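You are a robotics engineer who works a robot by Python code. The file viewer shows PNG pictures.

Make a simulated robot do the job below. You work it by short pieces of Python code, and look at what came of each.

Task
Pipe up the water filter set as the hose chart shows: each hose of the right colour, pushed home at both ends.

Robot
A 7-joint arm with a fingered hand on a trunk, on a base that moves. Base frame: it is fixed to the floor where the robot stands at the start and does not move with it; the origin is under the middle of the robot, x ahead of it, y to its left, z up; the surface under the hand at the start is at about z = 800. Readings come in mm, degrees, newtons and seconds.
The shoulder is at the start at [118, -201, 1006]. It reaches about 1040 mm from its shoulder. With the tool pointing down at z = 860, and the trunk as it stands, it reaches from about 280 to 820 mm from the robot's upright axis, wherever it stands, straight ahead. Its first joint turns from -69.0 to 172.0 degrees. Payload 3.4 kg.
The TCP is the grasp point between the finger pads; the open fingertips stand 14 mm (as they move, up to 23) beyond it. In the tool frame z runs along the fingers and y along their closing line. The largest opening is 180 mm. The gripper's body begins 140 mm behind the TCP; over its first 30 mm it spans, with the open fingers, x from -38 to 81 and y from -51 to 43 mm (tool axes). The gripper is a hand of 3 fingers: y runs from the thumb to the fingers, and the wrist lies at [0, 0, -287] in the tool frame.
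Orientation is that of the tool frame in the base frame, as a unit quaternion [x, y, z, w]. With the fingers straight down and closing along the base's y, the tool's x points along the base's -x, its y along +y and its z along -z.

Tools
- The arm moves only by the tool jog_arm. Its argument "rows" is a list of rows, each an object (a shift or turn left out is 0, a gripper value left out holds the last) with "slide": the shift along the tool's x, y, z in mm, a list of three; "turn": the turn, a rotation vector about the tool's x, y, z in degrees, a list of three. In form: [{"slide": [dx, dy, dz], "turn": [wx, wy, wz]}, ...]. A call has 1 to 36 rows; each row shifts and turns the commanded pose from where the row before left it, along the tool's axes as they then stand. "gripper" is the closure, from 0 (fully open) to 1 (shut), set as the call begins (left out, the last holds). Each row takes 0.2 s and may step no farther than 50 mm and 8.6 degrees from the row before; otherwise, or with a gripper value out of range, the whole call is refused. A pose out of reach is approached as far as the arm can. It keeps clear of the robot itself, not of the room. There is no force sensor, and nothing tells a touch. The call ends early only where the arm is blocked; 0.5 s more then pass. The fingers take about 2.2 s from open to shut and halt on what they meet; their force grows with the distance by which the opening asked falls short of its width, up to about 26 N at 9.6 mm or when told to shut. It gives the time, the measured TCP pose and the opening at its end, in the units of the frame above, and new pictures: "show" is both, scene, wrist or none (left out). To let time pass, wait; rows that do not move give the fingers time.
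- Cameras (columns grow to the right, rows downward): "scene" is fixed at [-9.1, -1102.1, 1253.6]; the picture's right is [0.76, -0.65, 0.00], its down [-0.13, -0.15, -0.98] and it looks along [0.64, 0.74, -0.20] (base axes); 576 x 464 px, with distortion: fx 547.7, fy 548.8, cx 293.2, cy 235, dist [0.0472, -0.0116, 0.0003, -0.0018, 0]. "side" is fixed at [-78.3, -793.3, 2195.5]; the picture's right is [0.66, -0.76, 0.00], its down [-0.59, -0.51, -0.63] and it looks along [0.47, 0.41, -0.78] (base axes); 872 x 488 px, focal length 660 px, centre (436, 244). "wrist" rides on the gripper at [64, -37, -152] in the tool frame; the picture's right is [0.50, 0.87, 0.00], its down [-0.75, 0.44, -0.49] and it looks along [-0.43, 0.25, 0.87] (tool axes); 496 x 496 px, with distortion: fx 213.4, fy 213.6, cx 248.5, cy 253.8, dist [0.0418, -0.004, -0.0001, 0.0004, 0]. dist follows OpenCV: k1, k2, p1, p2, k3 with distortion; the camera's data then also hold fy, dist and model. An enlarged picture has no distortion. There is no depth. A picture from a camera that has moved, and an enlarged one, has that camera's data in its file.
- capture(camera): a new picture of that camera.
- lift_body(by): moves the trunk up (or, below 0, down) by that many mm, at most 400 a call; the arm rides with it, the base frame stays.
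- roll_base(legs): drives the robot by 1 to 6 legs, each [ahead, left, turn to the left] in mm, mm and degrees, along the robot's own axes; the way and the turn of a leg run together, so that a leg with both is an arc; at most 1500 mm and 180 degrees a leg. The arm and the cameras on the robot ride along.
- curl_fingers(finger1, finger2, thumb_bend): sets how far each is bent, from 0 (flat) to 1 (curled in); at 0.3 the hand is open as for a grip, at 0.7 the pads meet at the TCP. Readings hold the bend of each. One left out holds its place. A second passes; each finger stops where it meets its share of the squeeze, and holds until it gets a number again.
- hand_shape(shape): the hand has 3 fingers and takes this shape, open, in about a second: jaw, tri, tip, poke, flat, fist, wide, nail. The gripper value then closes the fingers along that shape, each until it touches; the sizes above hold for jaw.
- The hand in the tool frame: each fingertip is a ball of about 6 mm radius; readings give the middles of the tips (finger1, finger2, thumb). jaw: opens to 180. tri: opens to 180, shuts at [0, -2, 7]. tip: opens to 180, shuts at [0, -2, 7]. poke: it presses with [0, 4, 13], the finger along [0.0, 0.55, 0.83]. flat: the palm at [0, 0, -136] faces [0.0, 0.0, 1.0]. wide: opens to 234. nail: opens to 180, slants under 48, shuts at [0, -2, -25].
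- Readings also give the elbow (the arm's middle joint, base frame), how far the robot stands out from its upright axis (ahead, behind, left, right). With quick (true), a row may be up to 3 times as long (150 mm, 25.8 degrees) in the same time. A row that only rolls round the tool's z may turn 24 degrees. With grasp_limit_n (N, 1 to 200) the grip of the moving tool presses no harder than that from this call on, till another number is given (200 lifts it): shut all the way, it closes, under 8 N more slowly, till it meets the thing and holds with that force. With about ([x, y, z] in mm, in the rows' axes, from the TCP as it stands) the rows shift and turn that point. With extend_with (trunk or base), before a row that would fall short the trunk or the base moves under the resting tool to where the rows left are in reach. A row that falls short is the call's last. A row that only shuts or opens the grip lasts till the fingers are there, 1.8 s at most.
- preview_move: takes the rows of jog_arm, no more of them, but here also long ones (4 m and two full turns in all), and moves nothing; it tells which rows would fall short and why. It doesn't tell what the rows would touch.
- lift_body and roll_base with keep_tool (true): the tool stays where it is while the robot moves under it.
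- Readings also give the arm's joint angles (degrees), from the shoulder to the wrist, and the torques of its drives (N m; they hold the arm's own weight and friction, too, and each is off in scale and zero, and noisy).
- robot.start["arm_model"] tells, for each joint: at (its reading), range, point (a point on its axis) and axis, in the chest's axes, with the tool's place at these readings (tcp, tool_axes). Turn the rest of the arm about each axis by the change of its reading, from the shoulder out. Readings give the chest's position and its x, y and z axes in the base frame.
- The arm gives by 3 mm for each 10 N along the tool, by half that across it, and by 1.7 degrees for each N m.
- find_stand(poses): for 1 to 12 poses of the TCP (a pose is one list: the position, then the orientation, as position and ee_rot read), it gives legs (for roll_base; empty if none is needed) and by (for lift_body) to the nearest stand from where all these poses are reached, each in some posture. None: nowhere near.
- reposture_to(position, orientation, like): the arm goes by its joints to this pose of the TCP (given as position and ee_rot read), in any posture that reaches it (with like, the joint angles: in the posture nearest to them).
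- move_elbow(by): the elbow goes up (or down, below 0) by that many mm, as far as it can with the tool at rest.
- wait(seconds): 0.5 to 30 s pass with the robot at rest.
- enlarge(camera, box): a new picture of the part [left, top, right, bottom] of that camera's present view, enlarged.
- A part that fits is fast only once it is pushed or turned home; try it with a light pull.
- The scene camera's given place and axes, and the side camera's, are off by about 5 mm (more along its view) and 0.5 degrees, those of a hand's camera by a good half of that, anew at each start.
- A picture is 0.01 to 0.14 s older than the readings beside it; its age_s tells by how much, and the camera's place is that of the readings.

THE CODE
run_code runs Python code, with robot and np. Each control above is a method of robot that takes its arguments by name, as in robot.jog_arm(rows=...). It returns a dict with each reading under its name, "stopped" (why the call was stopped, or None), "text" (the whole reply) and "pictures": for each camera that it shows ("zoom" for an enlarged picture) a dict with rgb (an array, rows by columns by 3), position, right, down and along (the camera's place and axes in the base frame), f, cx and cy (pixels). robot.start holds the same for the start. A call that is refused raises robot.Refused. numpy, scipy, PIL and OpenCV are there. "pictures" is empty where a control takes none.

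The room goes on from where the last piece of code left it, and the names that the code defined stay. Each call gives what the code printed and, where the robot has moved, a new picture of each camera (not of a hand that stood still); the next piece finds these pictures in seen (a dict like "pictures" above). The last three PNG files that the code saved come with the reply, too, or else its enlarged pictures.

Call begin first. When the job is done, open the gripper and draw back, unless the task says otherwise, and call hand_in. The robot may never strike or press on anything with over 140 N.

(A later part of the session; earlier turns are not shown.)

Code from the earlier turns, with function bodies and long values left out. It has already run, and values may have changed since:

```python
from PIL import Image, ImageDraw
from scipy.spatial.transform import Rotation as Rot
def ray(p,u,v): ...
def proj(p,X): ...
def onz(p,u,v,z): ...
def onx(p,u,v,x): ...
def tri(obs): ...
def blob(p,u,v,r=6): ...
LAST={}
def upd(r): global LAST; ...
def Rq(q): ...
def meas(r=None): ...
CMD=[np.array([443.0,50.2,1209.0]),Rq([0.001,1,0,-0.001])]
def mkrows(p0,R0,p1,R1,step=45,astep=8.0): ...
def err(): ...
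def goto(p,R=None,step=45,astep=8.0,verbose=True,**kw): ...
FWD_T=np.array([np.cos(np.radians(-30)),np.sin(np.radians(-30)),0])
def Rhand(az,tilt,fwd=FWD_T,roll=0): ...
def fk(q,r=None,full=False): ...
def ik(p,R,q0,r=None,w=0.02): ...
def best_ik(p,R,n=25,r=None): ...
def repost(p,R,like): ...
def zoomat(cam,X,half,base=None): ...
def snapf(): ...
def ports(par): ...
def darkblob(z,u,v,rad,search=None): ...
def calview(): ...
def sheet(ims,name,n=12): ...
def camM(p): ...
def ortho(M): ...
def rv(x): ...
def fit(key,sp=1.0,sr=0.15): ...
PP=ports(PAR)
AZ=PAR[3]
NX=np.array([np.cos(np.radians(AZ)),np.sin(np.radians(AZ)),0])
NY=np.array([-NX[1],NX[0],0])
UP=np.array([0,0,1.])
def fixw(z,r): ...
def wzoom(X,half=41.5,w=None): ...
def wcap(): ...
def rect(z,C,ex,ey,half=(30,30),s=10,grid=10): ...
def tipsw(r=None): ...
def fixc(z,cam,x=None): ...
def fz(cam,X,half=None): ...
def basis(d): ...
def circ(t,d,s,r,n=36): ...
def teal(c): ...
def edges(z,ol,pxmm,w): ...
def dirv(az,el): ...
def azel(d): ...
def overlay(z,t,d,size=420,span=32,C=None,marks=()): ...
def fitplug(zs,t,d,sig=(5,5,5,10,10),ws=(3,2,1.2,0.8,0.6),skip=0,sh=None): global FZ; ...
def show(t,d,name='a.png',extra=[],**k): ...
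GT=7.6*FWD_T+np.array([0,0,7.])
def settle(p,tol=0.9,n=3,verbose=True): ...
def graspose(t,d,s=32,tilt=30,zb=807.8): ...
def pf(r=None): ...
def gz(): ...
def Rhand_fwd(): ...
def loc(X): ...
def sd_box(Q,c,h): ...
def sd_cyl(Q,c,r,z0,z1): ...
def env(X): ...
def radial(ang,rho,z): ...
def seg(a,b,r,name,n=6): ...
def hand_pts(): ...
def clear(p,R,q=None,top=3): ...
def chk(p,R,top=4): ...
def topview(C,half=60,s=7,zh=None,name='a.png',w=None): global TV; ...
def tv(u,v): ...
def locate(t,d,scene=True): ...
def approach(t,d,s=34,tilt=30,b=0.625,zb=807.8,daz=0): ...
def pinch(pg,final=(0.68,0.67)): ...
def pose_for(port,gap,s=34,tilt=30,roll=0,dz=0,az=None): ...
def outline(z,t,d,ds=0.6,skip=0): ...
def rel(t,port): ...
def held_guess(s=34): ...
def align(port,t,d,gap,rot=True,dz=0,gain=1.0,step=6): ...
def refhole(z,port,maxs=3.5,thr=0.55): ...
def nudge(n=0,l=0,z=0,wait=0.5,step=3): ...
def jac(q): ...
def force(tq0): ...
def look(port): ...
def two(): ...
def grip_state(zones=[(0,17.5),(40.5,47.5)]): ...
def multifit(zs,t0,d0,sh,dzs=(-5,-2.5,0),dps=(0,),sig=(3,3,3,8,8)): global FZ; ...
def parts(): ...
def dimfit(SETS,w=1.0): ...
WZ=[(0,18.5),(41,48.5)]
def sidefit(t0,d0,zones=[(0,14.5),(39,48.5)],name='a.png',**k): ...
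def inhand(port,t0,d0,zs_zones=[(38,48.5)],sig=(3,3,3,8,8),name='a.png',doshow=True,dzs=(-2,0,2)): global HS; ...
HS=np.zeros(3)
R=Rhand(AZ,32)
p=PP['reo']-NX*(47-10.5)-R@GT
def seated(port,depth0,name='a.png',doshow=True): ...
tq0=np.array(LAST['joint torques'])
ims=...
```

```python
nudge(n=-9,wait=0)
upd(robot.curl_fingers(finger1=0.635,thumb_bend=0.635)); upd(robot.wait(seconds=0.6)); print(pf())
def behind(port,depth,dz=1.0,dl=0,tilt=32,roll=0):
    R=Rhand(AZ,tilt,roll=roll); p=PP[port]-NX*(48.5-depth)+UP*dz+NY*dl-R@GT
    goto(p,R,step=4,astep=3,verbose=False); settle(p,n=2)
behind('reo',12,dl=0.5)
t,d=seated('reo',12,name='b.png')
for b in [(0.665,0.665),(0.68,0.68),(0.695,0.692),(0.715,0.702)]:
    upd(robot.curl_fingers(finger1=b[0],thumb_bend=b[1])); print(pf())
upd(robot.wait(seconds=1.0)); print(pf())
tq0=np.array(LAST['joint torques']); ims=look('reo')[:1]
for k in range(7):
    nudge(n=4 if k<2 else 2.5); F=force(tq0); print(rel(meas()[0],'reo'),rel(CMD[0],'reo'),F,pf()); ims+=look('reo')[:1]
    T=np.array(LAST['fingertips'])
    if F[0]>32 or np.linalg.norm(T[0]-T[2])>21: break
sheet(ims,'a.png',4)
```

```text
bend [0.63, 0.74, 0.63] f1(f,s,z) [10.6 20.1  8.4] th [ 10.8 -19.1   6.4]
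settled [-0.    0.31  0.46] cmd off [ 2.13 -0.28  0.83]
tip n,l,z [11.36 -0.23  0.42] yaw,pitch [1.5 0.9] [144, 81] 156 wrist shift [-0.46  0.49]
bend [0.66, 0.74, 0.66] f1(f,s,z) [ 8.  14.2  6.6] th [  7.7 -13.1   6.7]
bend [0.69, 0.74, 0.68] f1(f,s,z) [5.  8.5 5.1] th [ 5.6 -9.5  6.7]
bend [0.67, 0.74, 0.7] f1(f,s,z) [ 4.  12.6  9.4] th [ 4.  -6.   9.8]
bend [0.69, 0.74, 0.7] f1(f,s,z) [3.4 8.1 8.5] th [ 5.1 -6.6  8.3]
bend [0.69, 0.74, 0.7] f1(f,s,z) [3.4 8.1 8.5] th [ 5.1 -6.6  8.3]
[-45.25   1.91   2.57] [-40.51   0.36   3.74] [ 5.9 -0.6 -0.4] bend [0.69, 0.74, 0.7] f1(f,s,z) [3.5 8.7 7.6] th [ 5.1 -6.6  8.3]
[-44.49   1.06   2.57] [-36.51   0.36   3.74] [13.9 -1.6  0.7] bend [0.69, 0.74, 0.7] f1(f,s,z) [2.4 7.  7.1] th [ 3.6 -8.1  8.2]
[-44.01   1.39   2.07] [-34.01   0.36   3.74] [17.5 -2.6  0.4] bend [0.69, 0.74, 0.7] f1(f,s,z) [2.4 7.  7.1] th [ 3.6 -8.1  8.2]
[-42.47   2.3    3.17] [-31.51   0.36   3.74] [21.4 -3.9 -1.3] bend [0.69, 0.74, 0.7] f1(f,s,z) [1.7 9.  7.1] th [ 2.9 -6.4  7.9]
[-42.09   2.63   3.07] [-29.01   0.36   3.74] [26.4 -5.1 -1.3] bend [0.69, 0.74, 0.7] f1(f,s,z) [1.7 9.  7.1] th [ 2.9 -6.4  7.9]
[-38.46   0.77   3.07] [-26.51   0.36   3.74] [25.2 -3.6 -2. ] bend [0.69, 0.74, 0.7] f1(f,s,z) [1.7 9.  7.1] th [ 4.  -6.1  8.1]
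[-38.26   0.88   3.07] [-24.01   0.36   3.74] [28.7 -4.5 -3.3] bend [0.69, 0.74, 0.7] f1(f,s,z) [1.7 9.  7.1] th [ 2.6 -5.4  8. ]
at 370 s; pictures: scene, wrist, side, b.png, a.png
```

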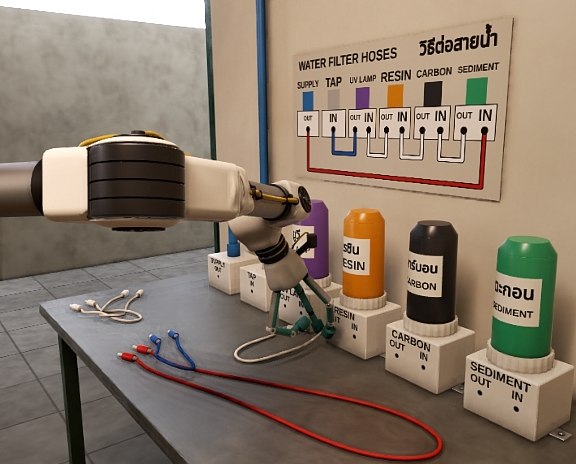

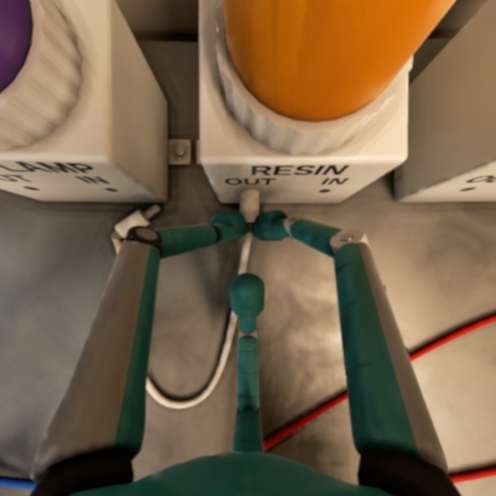

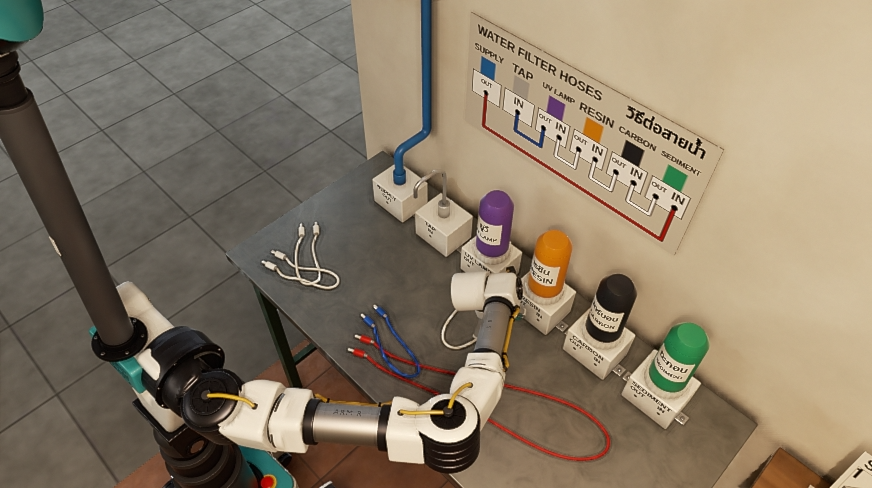

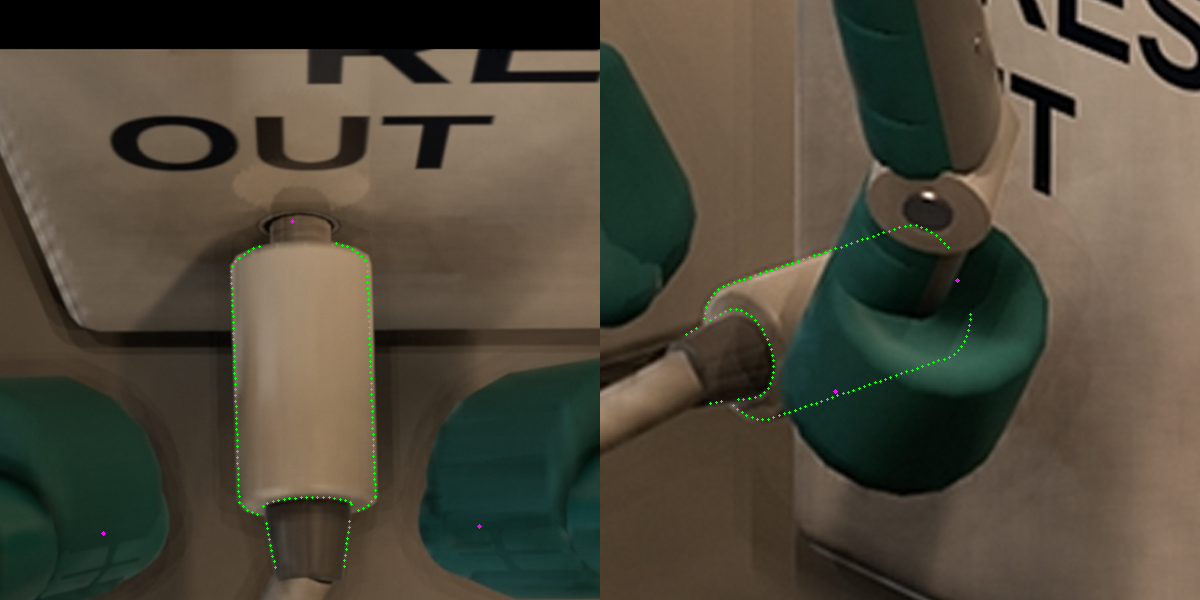

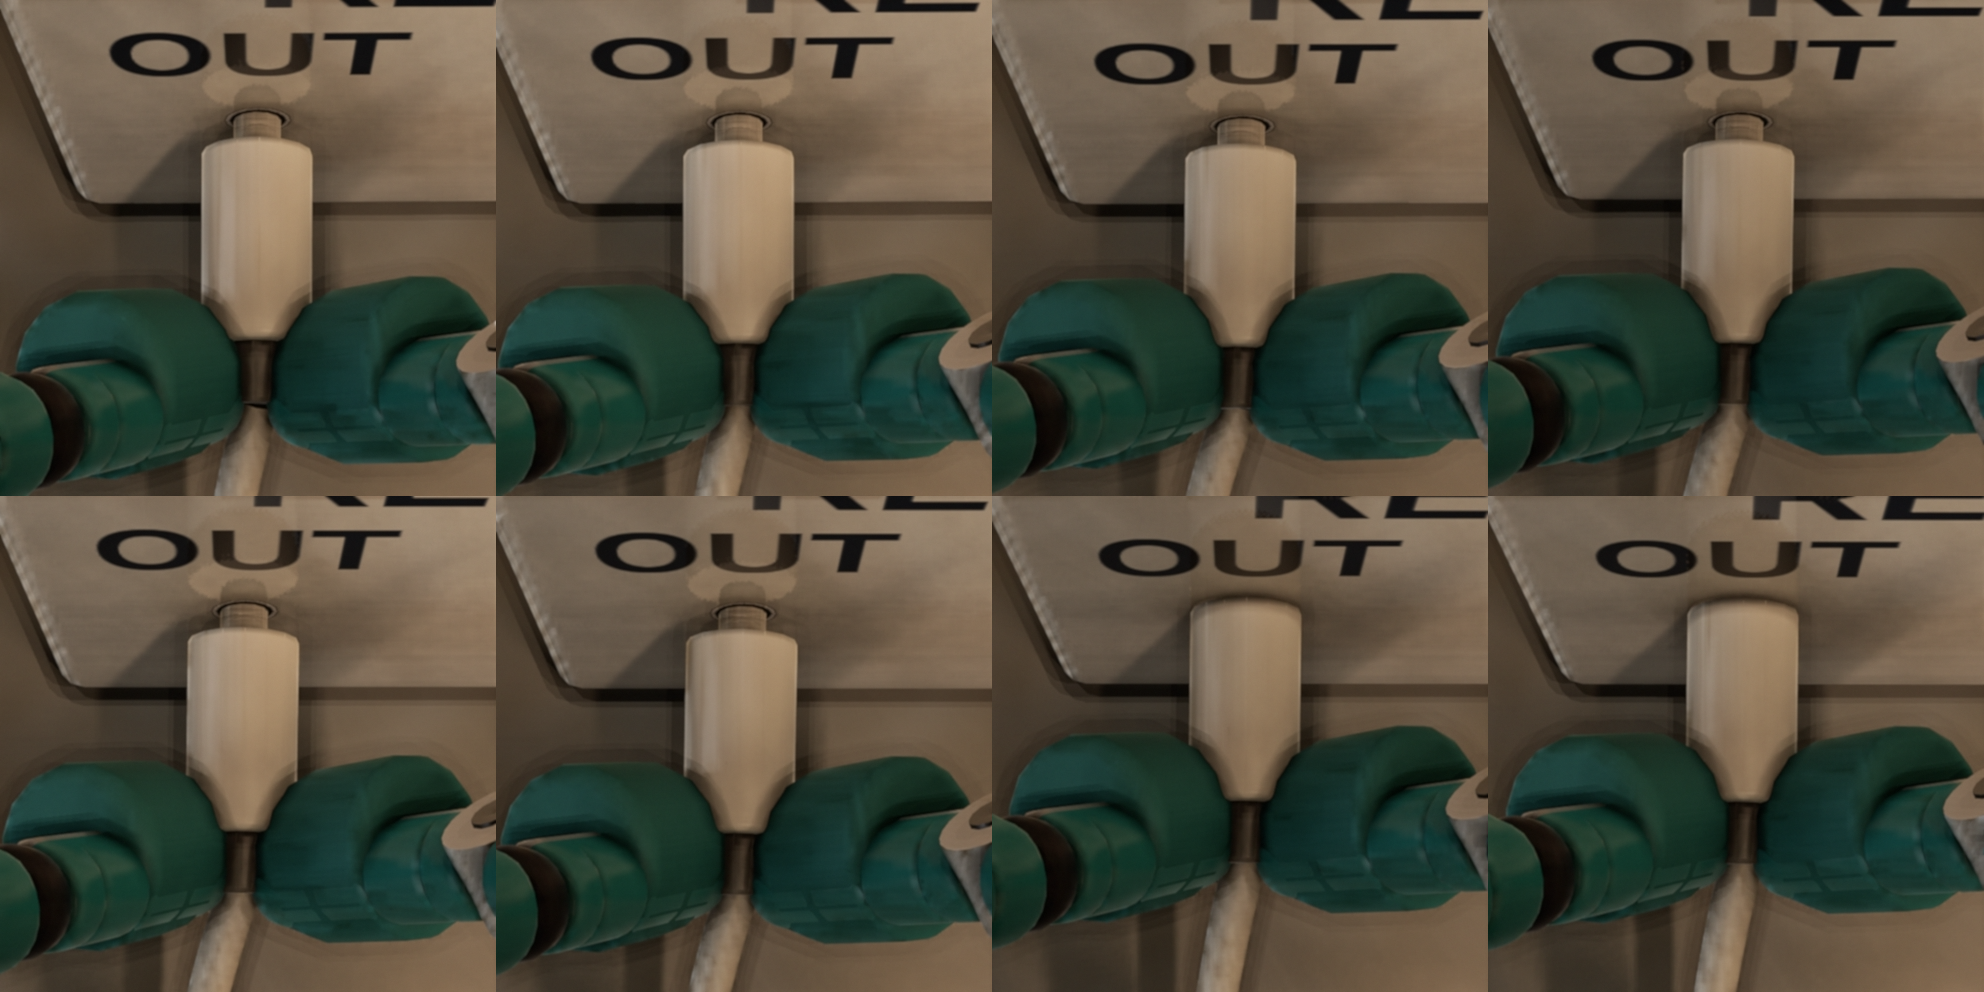

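```python
nudge(n=-14,wait=0.3,step=5); print(force(tq0))
upd(robot.curl_fingers(finger1=0.635,thumb_bend=0.635)); upd(robot.wait(seconds=0.5))
t,d=seated('reo',16,name='b.png')
R=Rhand(AZ,32); p=PP['reo']-NX*(35-16)-R@GT; goto(p,R,step=4,verbose=False); settle(p,n=2)
for b in [(0.66,0.66),(0.675,0.672),(0.695,0.68)]:
    upd(robot.curl_fingers(finger1=b[0],thumb_bend=b[1]))
upd(robot.wait(seconds=1)); print(pf()); tq0=np.array(LAST['joint torques'])
for k in range(2):
    nudge(n=-2); print(rel(meas()[0],'reo'),rel(CMD[0],'reo'),force(tq0),pf())
nudge(n=3)
upd(robot.curl_fingers(finger1=0.62,thumb_bend=0.62)); nudge(n=-12,z=5)
t,d=seated('reo',16)
```

```text
Traceback (most recent call last):
  File "code53", line 2, in <module>
    nudge(n=-14,wait=0.3,step=5); print(force(tq0))
    ~~~~~^^^^^^^^^^^^^^^^^^^^^^^
  File "code37", line 10, in nudge
    if wait: upd(robot.wait(seconds=wait))
                 ~~~~~~~~~~^^^^^^^^^^^^^^
Refused: 0.3 is not a number from 0.5 to 30
at 372 s; pictures: scene, wrist, side
```

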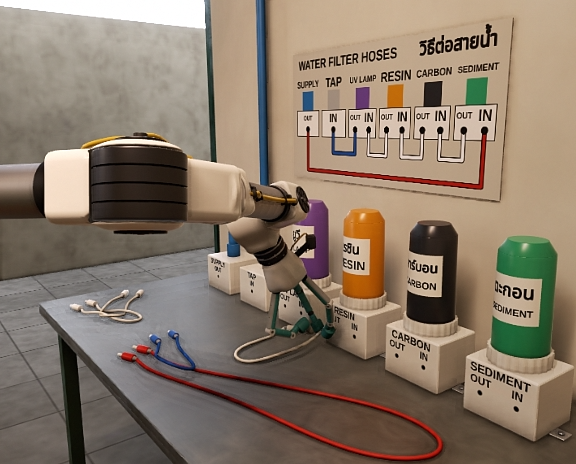

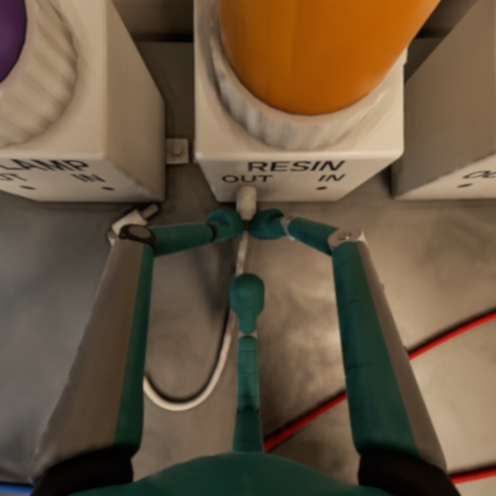

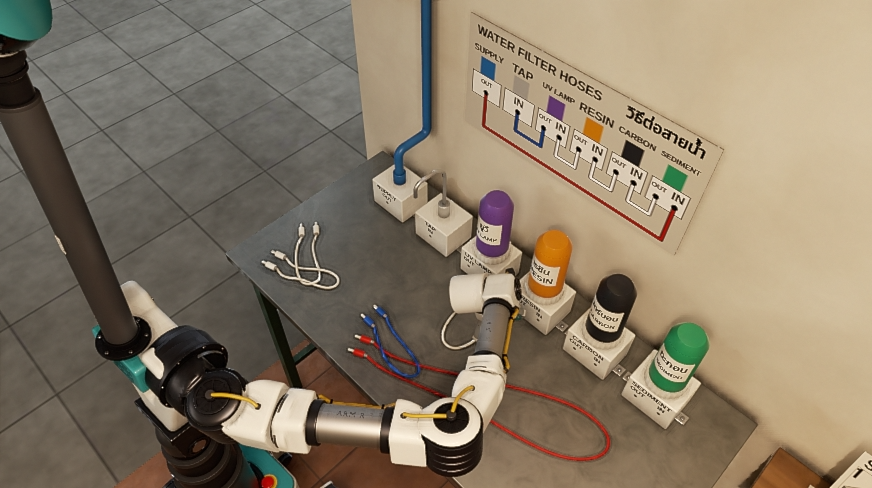

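```python
upd(robot.wait(seconds=0.5)); print(force(tq0))
upd(robot.curl_fingers(finger1=0.635,thumb_bend=0.635)); upd(robot.wait(seconds=0.5))
t,d=seated('reo',16,name='b.png')
R=Rhand(AZ,32); p=PP['reo']-NX*(35-16)-R@GT; goto(p,R,step=4,verbose=False); settle(p,n=2)
for b in [(0.66,0.66),(0.675,0.672),(0.695,0.68)]:
    upd(robot.curl_fingers(finger1=b[0],thumb_bend=b[1]))
upd(robot.wait(seconds=1)); print(pf()); tq0=np.array(LAST['joint torques'])
for k in range(2):
    nudge(n=-2); print(rel(meas()[0],'reo'),rel(CMD[0],'reo'),force(tq0),pf())
nudge(n=3)
upd(robot.curl_fingers(finger1=0.62,thumb_bend=0.62)); nudge(n=-12,z=5)
t,d=seated('reo',16)
```

```text
[0.4 0.8 3.7]
tip n,l,z [15.72 -0.41  0.4 ] yaw,pitch [-1. -0.] [144, 76] 156 wrist shift [ 0.37 -0.22]
settled [-0.03  0.19  0.56] cmd off [1.66 1.21 0.83]
bend [0.67, 0.74, 0.68] f1(f,s,z) [ 4.9 10.6  9.6] th [  6.4 -10.9   7.5]
[-30.22   1.92   3.37] [-29.57   1.31   2.74] [-3.9  1.4  2.4] bend [0.67, 0.74, 0.68] f1(f,s,z) [ 4.9 10.6  9.6] th [  6.4 -10.9   7.5]
[-31.49   0.03   3.27] [-31.57   1.31   2.74] [-5.8  2.   0.8] bend [0.67, 0.74, 0.68] f1(f,s,z) [ 5.8 11.4 10.8] th [  6.4 -10.9   7.5]
tip n,l,z [15.57 -0.23  0.36] yaw,pitch [-0.5  0.9] [144, 80] 151 wrist shift [-0.05  0.1 ]
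at 387 s; pictures: scene, wrist, side, b.png, a.png
```

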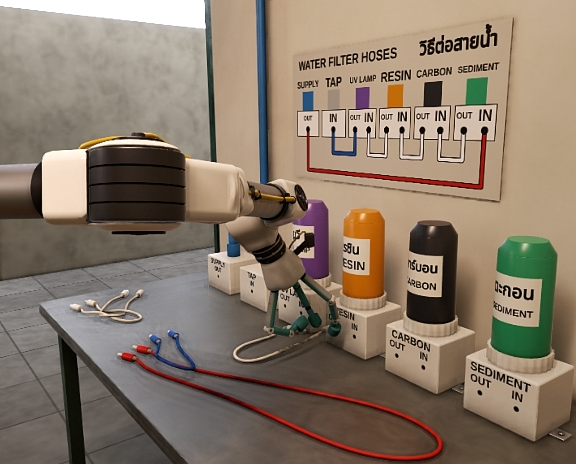

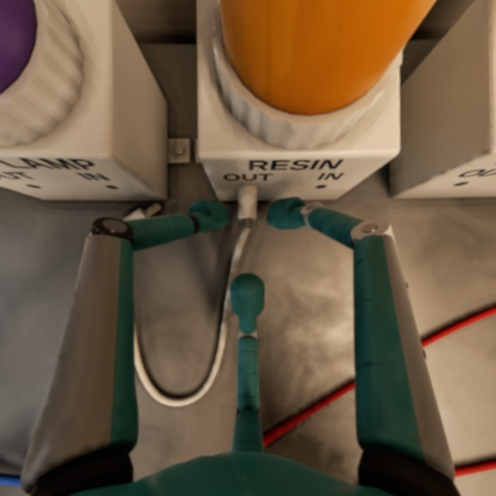

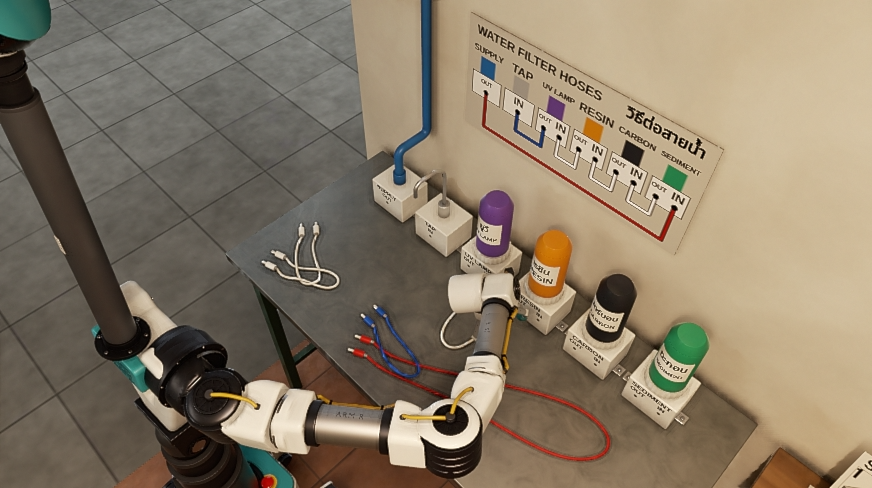

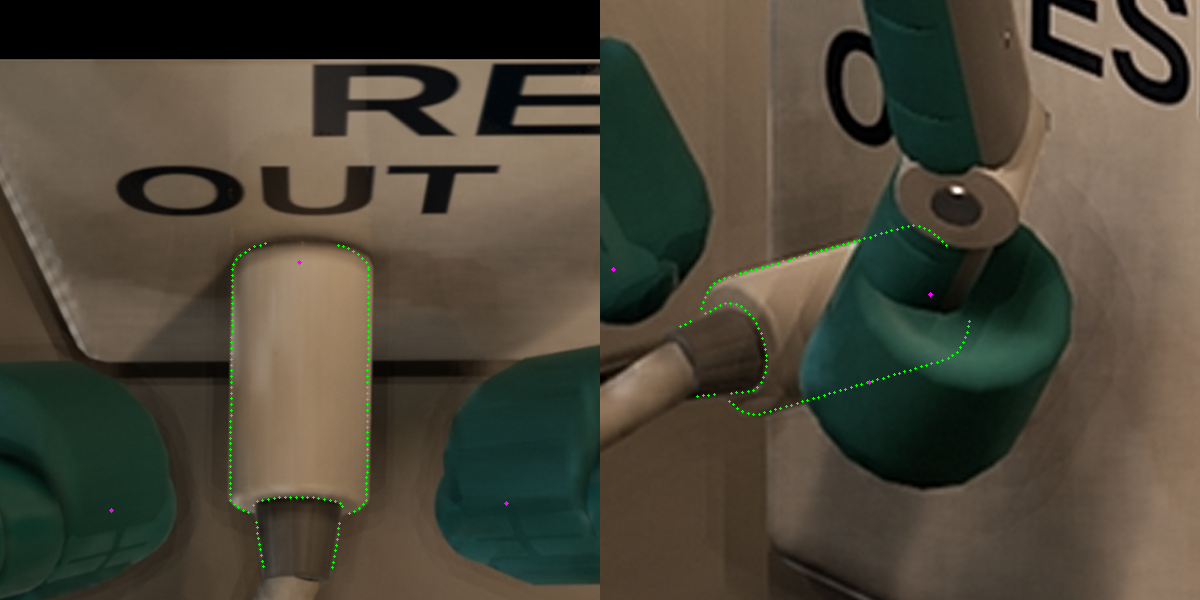

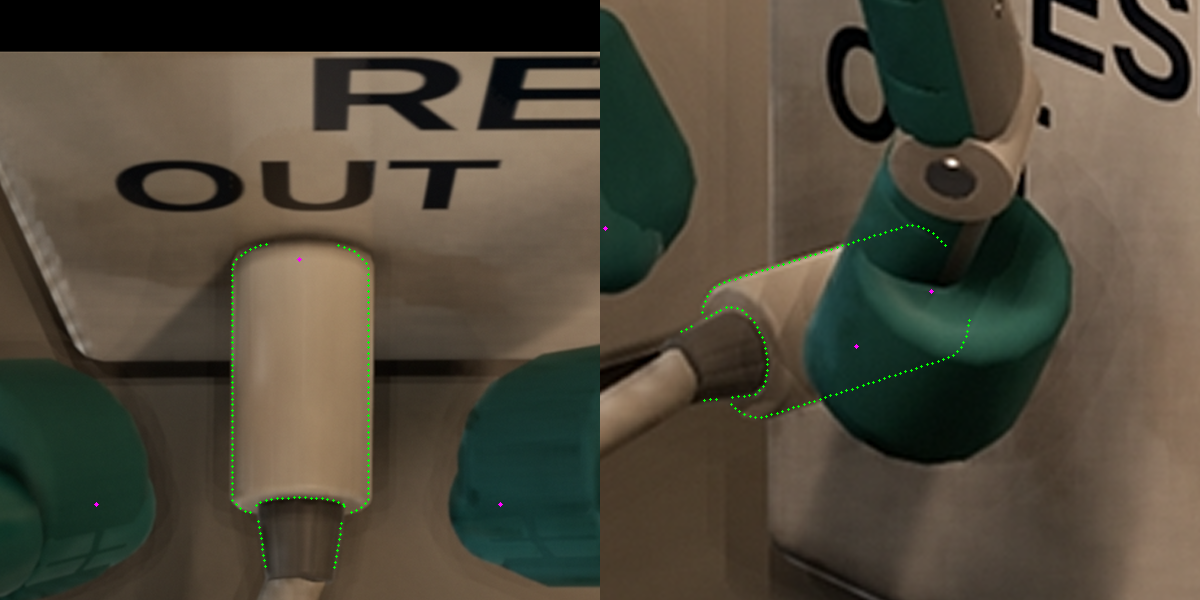

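```python
goto(CMD[0]-NX*10+UP*35,step=10,verbose=False); upd(robot.curl_fingers(finger1=0.58,thumb_bend=0.58))
goto([680,-255,875],Rhand(-15,32)); upd(robot.wait(seconds=0.7))
topview([715,-255],half=55,s=7)
```

```text
at [ 680. -255.  875.] err [-0.7  0.1  0.5] [-0.18 -0.42  0.03] q [111.6, 51.0, -110.4, 100.7, -113.4, 67.0, 11.4]
at 392 s; pictures: scene, wrist, side, a.png
```

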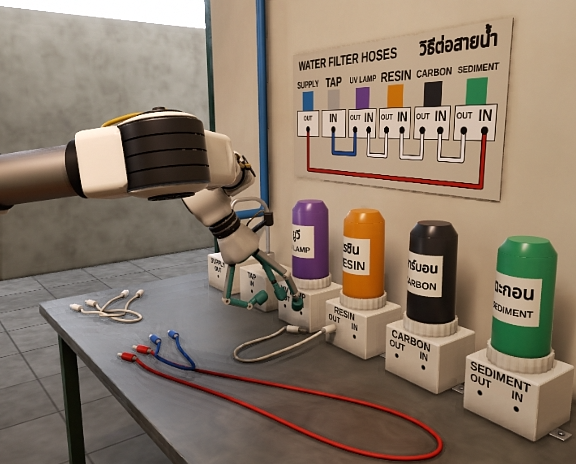

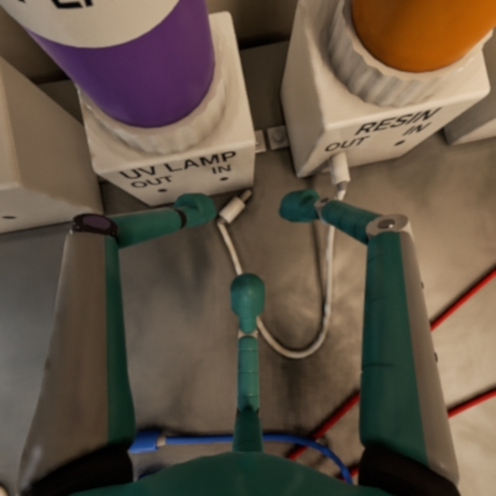

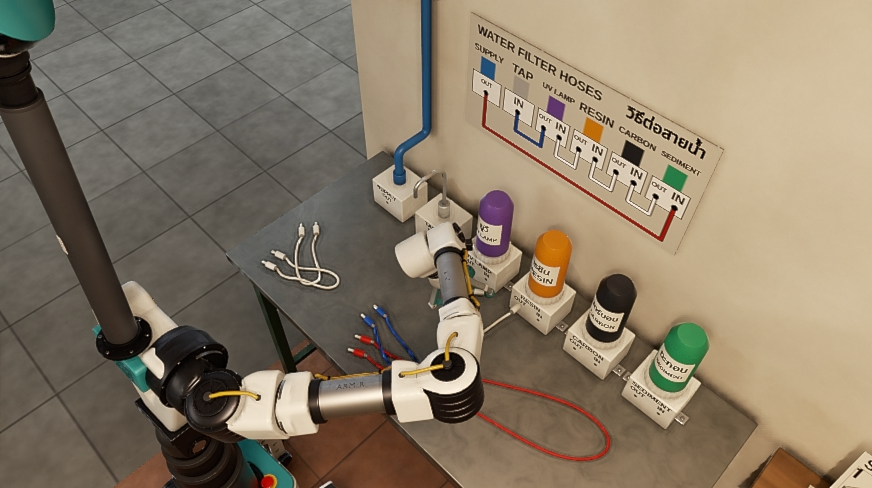

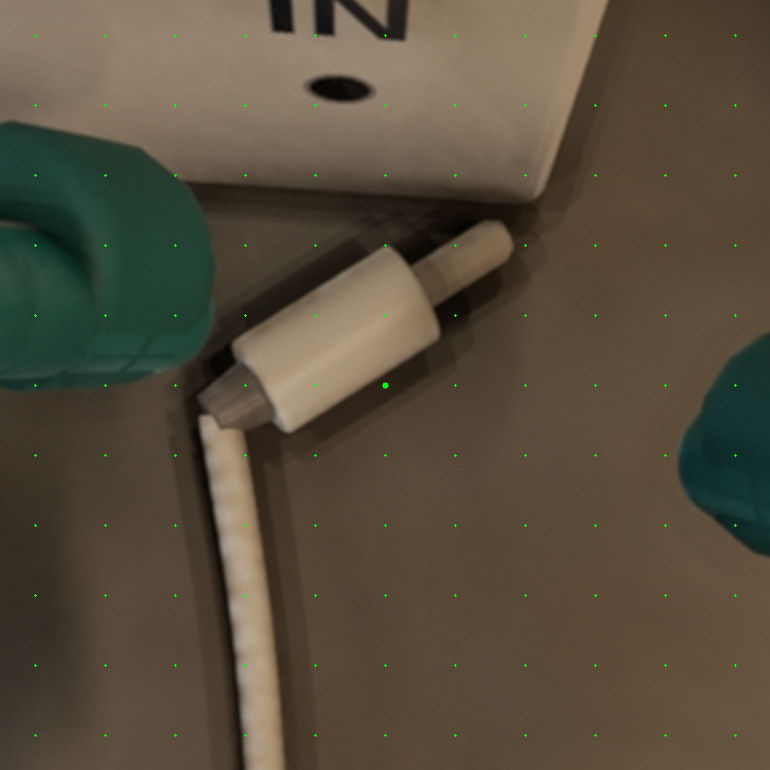

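```python
def draghose(g,az,path,tilt=28,b=0.655):
    R=Rhand(az,tilt); GH=3.5*FWD_T+np.array([0,0,7.]); p=np.array([g[0],g[1],808.3])-R@GH; chk(p,R)
    upd(robot.curl_fingers(finger1=b,thumb_bend=b))
    goto(p+[0,0,max(30,CMD[0][2]-p[2])],R,verbose=False); goto(p+[0,0,10],step=10,verbose=False); settle(p+[0,0,10],n=1,verbose=False)
    goto(CMD[0]+[0,0,-10],step=4,verbose=False); upd(robot.wait(seconds=0.5)); print('off',meas()[0]-p)
    for bb in [(0.68,0.68),(0.695,0.693),(0.705,0.70)]: upd(robot.curl_fingers(finger1=bb[0],thumb_bend=bb[1]))
    print(pf()); ims=[gz()['rgb']]
    goto(CMD[0]+[0,0,3],verbose=False)
    for dx,dy,a in path:
        Rn=Rhand(a,tilt); goto(CMD[0]+CMD[1]@GH+[dx,dy,0]-Rn@GH,Rn,step=8,astep=4,verbose=False)
    upd(robot.wait(seconds=0.5)); ims.append(gz()['rgb']); print(pf())
    upd(robot.curl_fingers(finger1=0.64,thumb_bend=0.64)); goto(CMD[0]+[0,0,45],step=10,verbose=False)
    upd(robot.curl_fingers(finger1=0.58,thumb_bend=0.58)); sheet(ims,'b.png')
g=tv(236,590); print(g)
draghose(g,6,[(-50,15,6)])
topview([675,-235],half=55,s=7)
```

```text
[ 685.71 -233.71  808.  ]
q [ 105.   53. -111.   95. -106.   53.  -16.] ikerr 0.0 [(('third', 'table'), 19), (('finger', 'table'), 34), (('finger', 'box2'), 39), (('finger', 'box3'), 58)]
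off [-0.47 -1.02 -1.44]
bend [0.7, 0.74, 0.69] f1(f,s,z) [2.8 4.4 7.4] th [ 4.4 -8.2  7. ]
bend [0.7, 0.74, 0.7] f1(f,s,z) [3.9 6.4 8.8] th [ 3.6 -6.1  7.9]
at 409 s; pictures: scene, wrist, side, b.png, a.png
```

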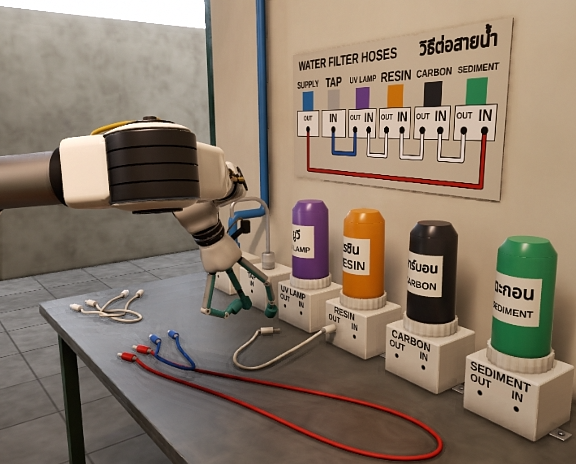

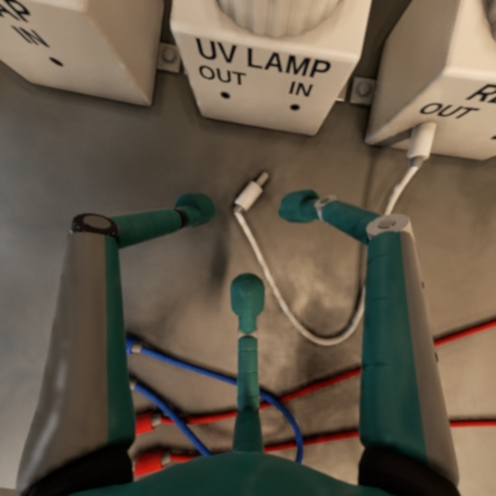

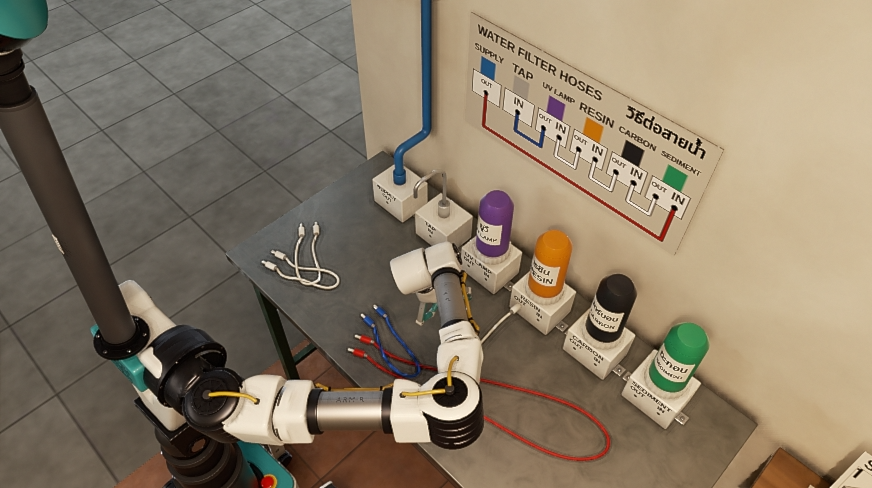

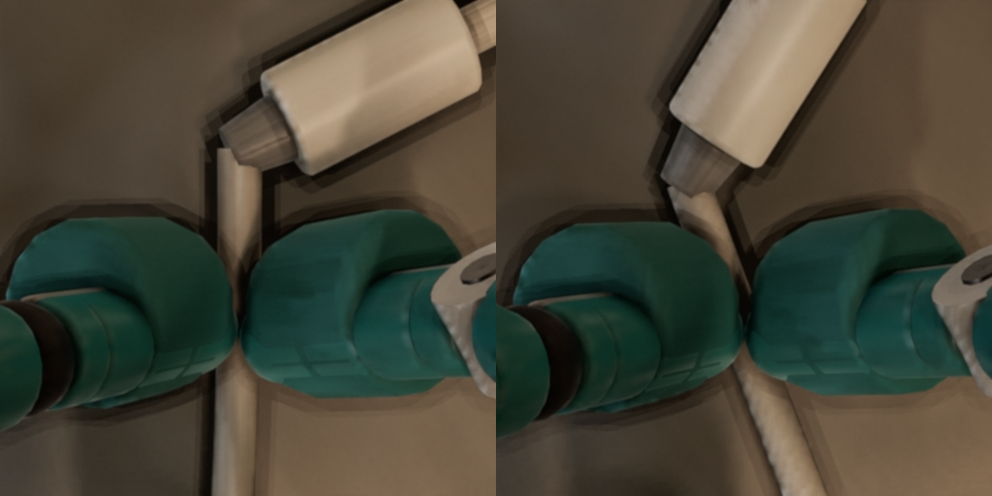

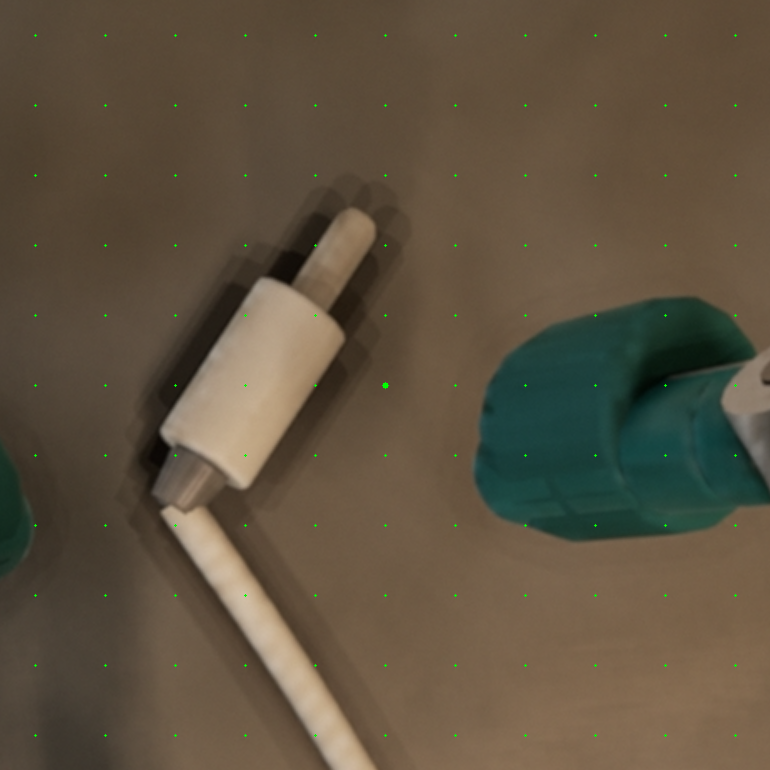

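```python
ZP=807.0
def firm(pg,final=(0.688,0.68)):
    goto(CMD[0]+(pg-meas()[0]),step=3,verbose=False); upd(robot.wait(seconds=0.5)); off=meas()[0]-pg; print('off',off)
    for b in [(0.655,0.655),(0.664,0.664)]: upd(robot.curl_fingers(finger1=b[0],thumb_bend=b[1]))
    goto(CMD[0]+[0,0,-2.5-max(0,min(off[2],1.5))],verbose=False)
    for b in [(0.672,0.672),(0.68,0.677),final]: upd(robot.curl_fingers(finger1=b[0],thumb_bend=b[1]))
    print(pf(),tipsw()[[0,2],2])
    goto(CMD[0]+[0,0,12],step=3,verbose=False); return calm()
def calm(n=8):
    last=None
    for k in range(n):
        upd(robot.wait(seconds=1.0)); s=pf()
        if s==last: break
        last=s
    print(k,s); gs=grip_state(WZ); print(gs); return gs
def grip_state(zones=None):
    global GS
    t0,d0=held_guess(34); t0=t0-UP*3; z=wzoom(t0-d0*24); z['zones']=WZ; best=None
    g=t0-d0*34
    for dy in (0,-8,8,-16,16):
        dd=dirv(azel(d0)[0]+dy,0); t,d,info=fitplug([z],g+dd*34,dd,sig=(3,3,1.0,10,8),sh=[0.01],ws=(3,2,1,0.6))
        if best is None or info['inl']>best[2]['inl']: best=(t,d,info)
        if info['inl']>100: break
    t,d,info=best; p,R=meas(); g=p+R@GT; l0=np.cross(UP,d0); GS=(R.T@(t-p),R.T@d)
    Image.fromarray(overlay(z,t,d,size=450)).save('g.png')
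    return 'tip f,l,z %s yaw %.1f pitch %.1f inl %d'%(np.round([(t-g)@d0,(t-g)@l0,(t-g)[2]],1),azel(d)[0]-azel(d0)[0],azel(d)[1],info['inl'])
def held(): p,R=meas(); return p+R@GS[0],R@GS[1]
t,d,_=locate(tv(362,212),dirv(-33,0))
t,d,pg=approach(t,d,s=34,tilt=32,b=0.635,zb=808.5)
firm(pg)
```

```text
plug [ 699.21 -231.87  807.7 ] [-33.2  -0.8] [192, 175] 299
q [ 102.   38. -108.   96. -120.   77.   38.] ikerr 0.0 [(('third', 'table'), 11), (('finger', 'table'), 33), (('finger', 'box2'), 47), (('finger', 'ring2'), 65)]
plug [ 698.75 -231.89  808.55] [-33.2  -2. ] [187, 110] 254
settled [ 1.18  1.   -0.11] cmd off [ 1.6   0.29 -0.6 ]
plug [ 698.92 -231.28  808.22] [-33.1  -0.9] [190, 89] 204
left to go [-1.06 -0.44 -3.89]
off [-0.64 -0.66 -0.01]
bend [0.68, 0.74, 0.65] f1(f,s,z) [11.3  7.3  8.2] th [  8.2 -15.7   7.8] [806.73 805.4 ]
2 bend [0.68, 0.74, 0.68] f1(f,s,z) [6.1 8.5 7.9] th [ 5.4 -9.9  7.2]
tip f,l,z [34.5 10.5 -2.9] yaw 18.9 pitch -0.2 inl 44
at 430 s; pictures: scene, wrist, side, a.png, g.png
```

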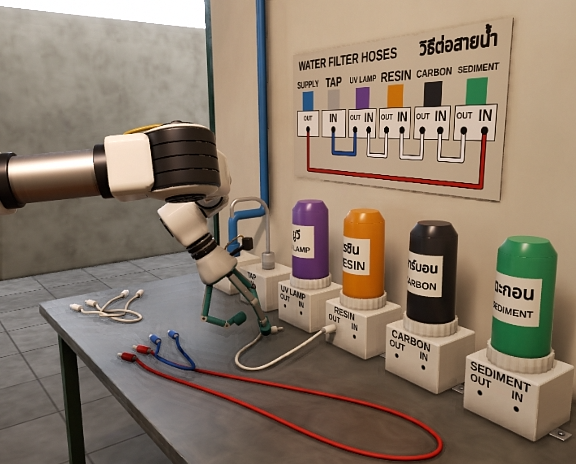

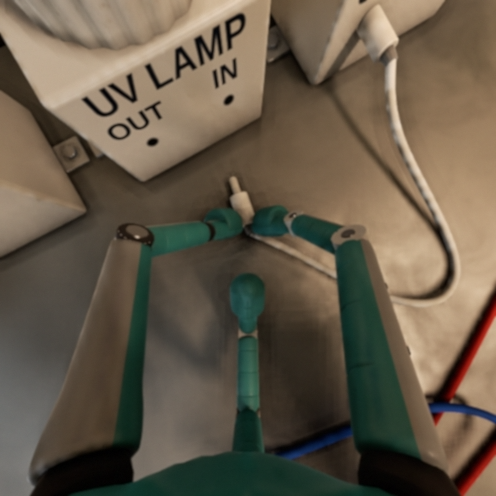

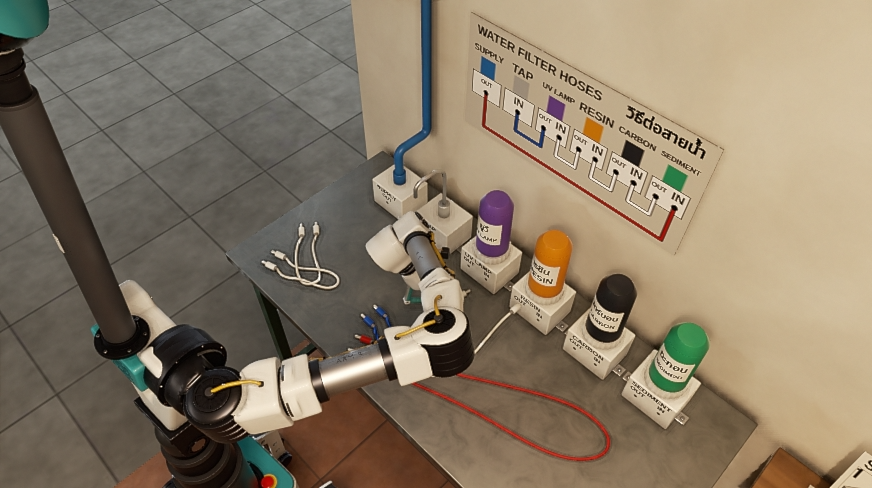

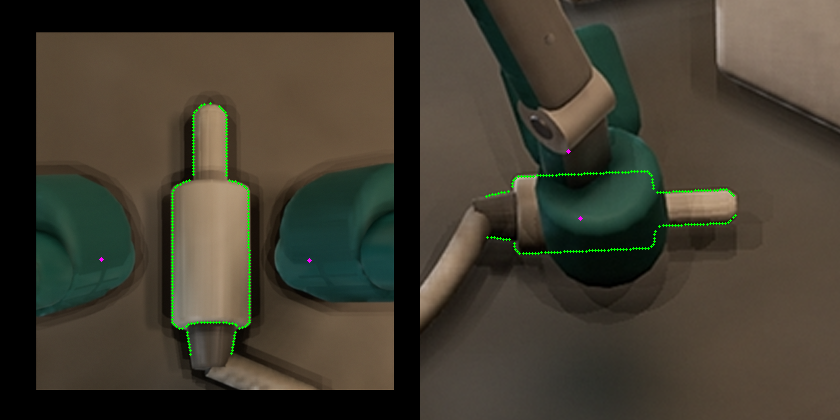

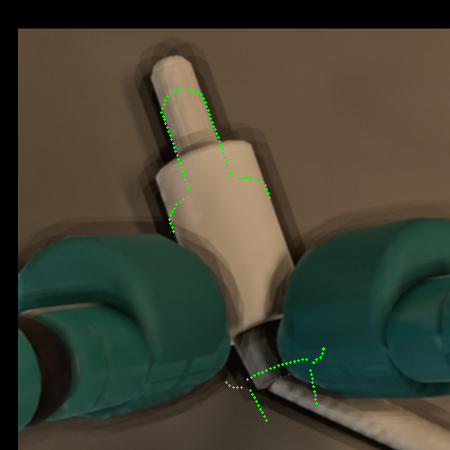

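```python
upd(robot.curl_fingers(finger1=0.62,thumb_bend=0.62)); goto(CMD[0]+[0,0,20],grasp_limit_n=12,verbose=False); upd(robot.wait(seconds=0.5))
def find(t,d,daz=(0,-12,12),ds=(0,-4,4)):
    z=wzoom(t-20*d); best=None; a=azel(d)[0]; c=np.array([t[0],t[1],ZP])-d*28
    for da in daz:
        for s_ in ds:
            dd=dirv(a+da,0); t2,d2,info=fitplug([z],c+dd*(28+s_),dd,sig=(5,5,0.7,10,3),sh=[0.02],ws=(3.5,2,1,0.6))
            if best is None or info['inl']>best[2]['inl']: best=(t2,d2,info)
            if best[2]['inl']>150: break
        if best[2]['inl']>150: break
    t2,d2,info=best; print('found',t2,np.round(azel(d2),1),info['n'],info['inl']); return t2,dirv(azel(d2)[0],0)
def firm(pg,final=(0.69,0.68)):
    goto(CMD[0]+(pg-meas()[0])+[0,0,0.6],step=3,verbose=False,grasp_limit_n=12); upd(robot.wait(seconds=0.5)); off=meas()[0]-pg; print('off',off)
    for b in [(0.655,0.655),(0.665,0.665),(0.672,0.672)]: upd(robot.curl_fingers(finger1=b[0],thumb_bend=b[1]))
    print(pf())
    goto(CMD[0]+[0,0,-2.5-max(0,min(off[2],1.5))],verbose=False)
    for b in [(0.68,0.677),final]: upd(robot.curl_fingers(finger1=b[0],thumb_bend=b[1])); print(pf(),tipsw()[[0,2],2])
    goto(CMD[0]+[0,0,12],step=3,verbose=False); return calm()
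t,d=find(t+dirv(60,0)*12+d*4,dirv(-11,0))
t,d,pg=approach(t,d,s=32,tilt=32,b=0.635,zb=808.5)
firm(pg)
```

```text
found [ 711.68 -227.4   808.79] [-13.9  -2.6] [188] 162
q [ 105.   45. -113.  100. -119.   63.   19.] ikerr 0.0 [(('third', 'table'), 11), (('finger', 'table'), 33), (('finger', 'box2'), 51), (('finger', 'ring2'), 69)]
plug [ 710.93 -226.79  808.02] [-14.   -1.2] [193, 153] 279
settled [ 0.27  1.21 -0.01] cmd off [ 2.19  0.93 -0.43]
plug [ 710.82 -225.86  808.25] [-13.9  -1.1] [190, 93] 267
left to go [-0.39 -0.3  -3.99]
off [-0.11 -1.1  -1.11]
bend [0.67, 0.74, 0.67] f1(f,s,z) [ 5.6 12.   7.4] th [  6.3 -11.    7.8]
bend [0.67, 0.74, 0.67] f1(f,s,z) [ 6.7 12.3  8.2] th [  5.7 -10.    7.4] [808.47 808.44]
bend [0.67, 0.74, 0.68] f1(f,s,z) [ 6.7 12.3  8.2] th [  5.8 -10.5   7.6] [807.71 807.63]
1 bend [0.67, 0.74, 0.68] f1(f,s,z) [ 2.  11.2  7.8] th [  6.2 -10.5   8.9]
tip f,l,z [29.6 -5.6 -3.4] yaw -9.4 pitch -4.1 inl 112
at 450 s; pictures: scene, wrist, side, a.png, g.png
```

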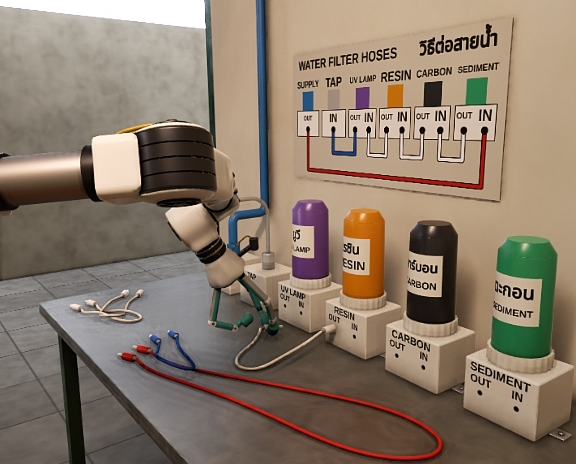

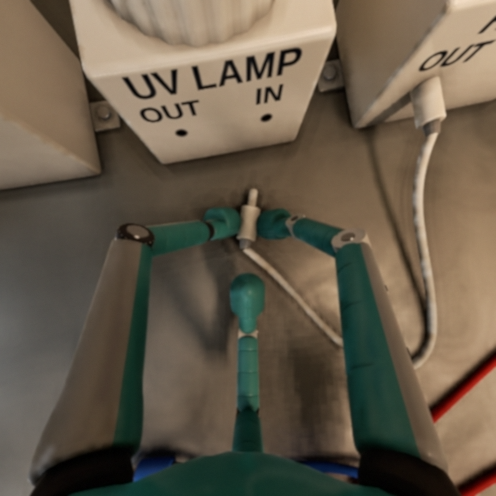

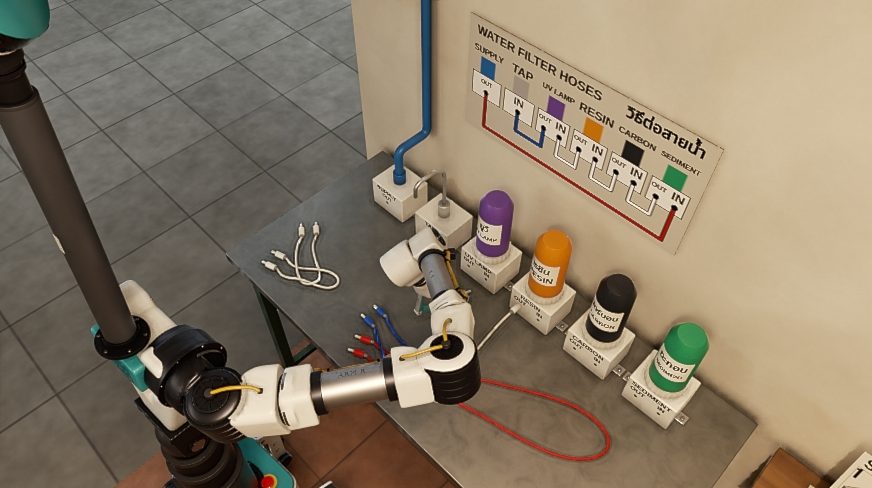

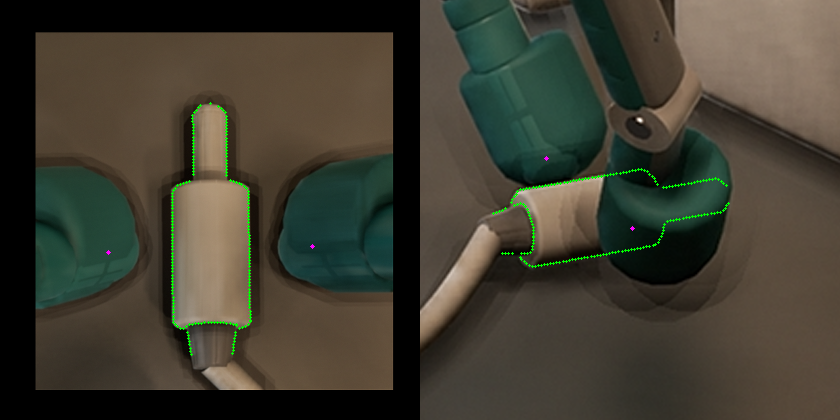

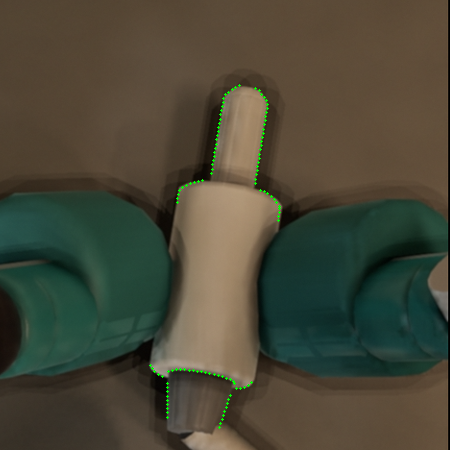

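```python
def carry_to(tip,az,el=None,step=10,astep=4,roll=0):
    t,d=held(); p,R=meas(); a,e=azel(d); dn=dirv(az,e if el is None else el)
    Q=rv([0,0,az-a]); Q=Rot.align_vectors([dn],[Q@d])[0].as_matrix()@Q; Q=rv(dn*roll)@Q
    pn=np.array(tip)+Q@(p-t); chk(pn,Q@R,3)
    goto(CMD[0]+pn-p,Q@CMD[1],step=step,astep=astep,verbose=False); upd(robot.wait(seconds=0.6))
def remember(t,d):
    global GS; p,R=meas(); GS=(R.T@(t-p-HS),R.T@d)
def stage(port,saz=-27,gap=9):
    global HS
    carry_to(PP[port]-NX*28,saz); print(pf()); print(grip_state())
    t,d=sidefit(*held(),dzs=(-2,0,2),name='b.png'); HS=np.zeros(3)
    t0,d0=align(port,t,d,gap,step=8); print('predicted',rel(t0,port),np.round(azel(d0),1))
    t,d=inhand(port,t0,d0); print(pf()); return t,d
t,d=stage('uvi')
```

```text
q [ 108.   45. -112.   98. -116.   67.   19.] ikerr 0.0 [(('finger', 'box2'), 37), (('finger', 'ring2'), 42), (('third', 'table'), 45)]
bend [0.67, 0.74, 0.68] f1(f,s,z) [ 2.  11.2  7.8] th [  6.2 -10.5   8.9]
tip f,l,z [29.7 -5.5 -3.4] yaw -9.0 pitch -3.9 inl 106
tip [ 719.3  -248.2   837.51] az,pitch [-26.6  -3.1] {'n': [111, 89], 'inl': 179, 'shift': array([-0.83,  0.8 ,  0.01,  0.01]), 'sd': array([0.42, 0.53, 0.26, 0.2 , 0.2 ])} axis over balls -3.8728117385641143
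predicted [-9.1  -0.05  1.3 ] [-3.9  0.3]
tip n,l,z [-9.74  0.51  1.85] yaw,pitch [0.8 1.7] n [111, 57] 142 sd [0.1  0.09 0.44 0.21 0.59] holeshift [ 0.1  -0.35  0.05]
bend [0.67, 0.74, 0.68] f1(f,s,z) [ 2.  11.2  7.8] th [  6.2 -10.5   8.9]
at 455 s; pictures: scene, wrist, side, g.png, b.png, a.png
```

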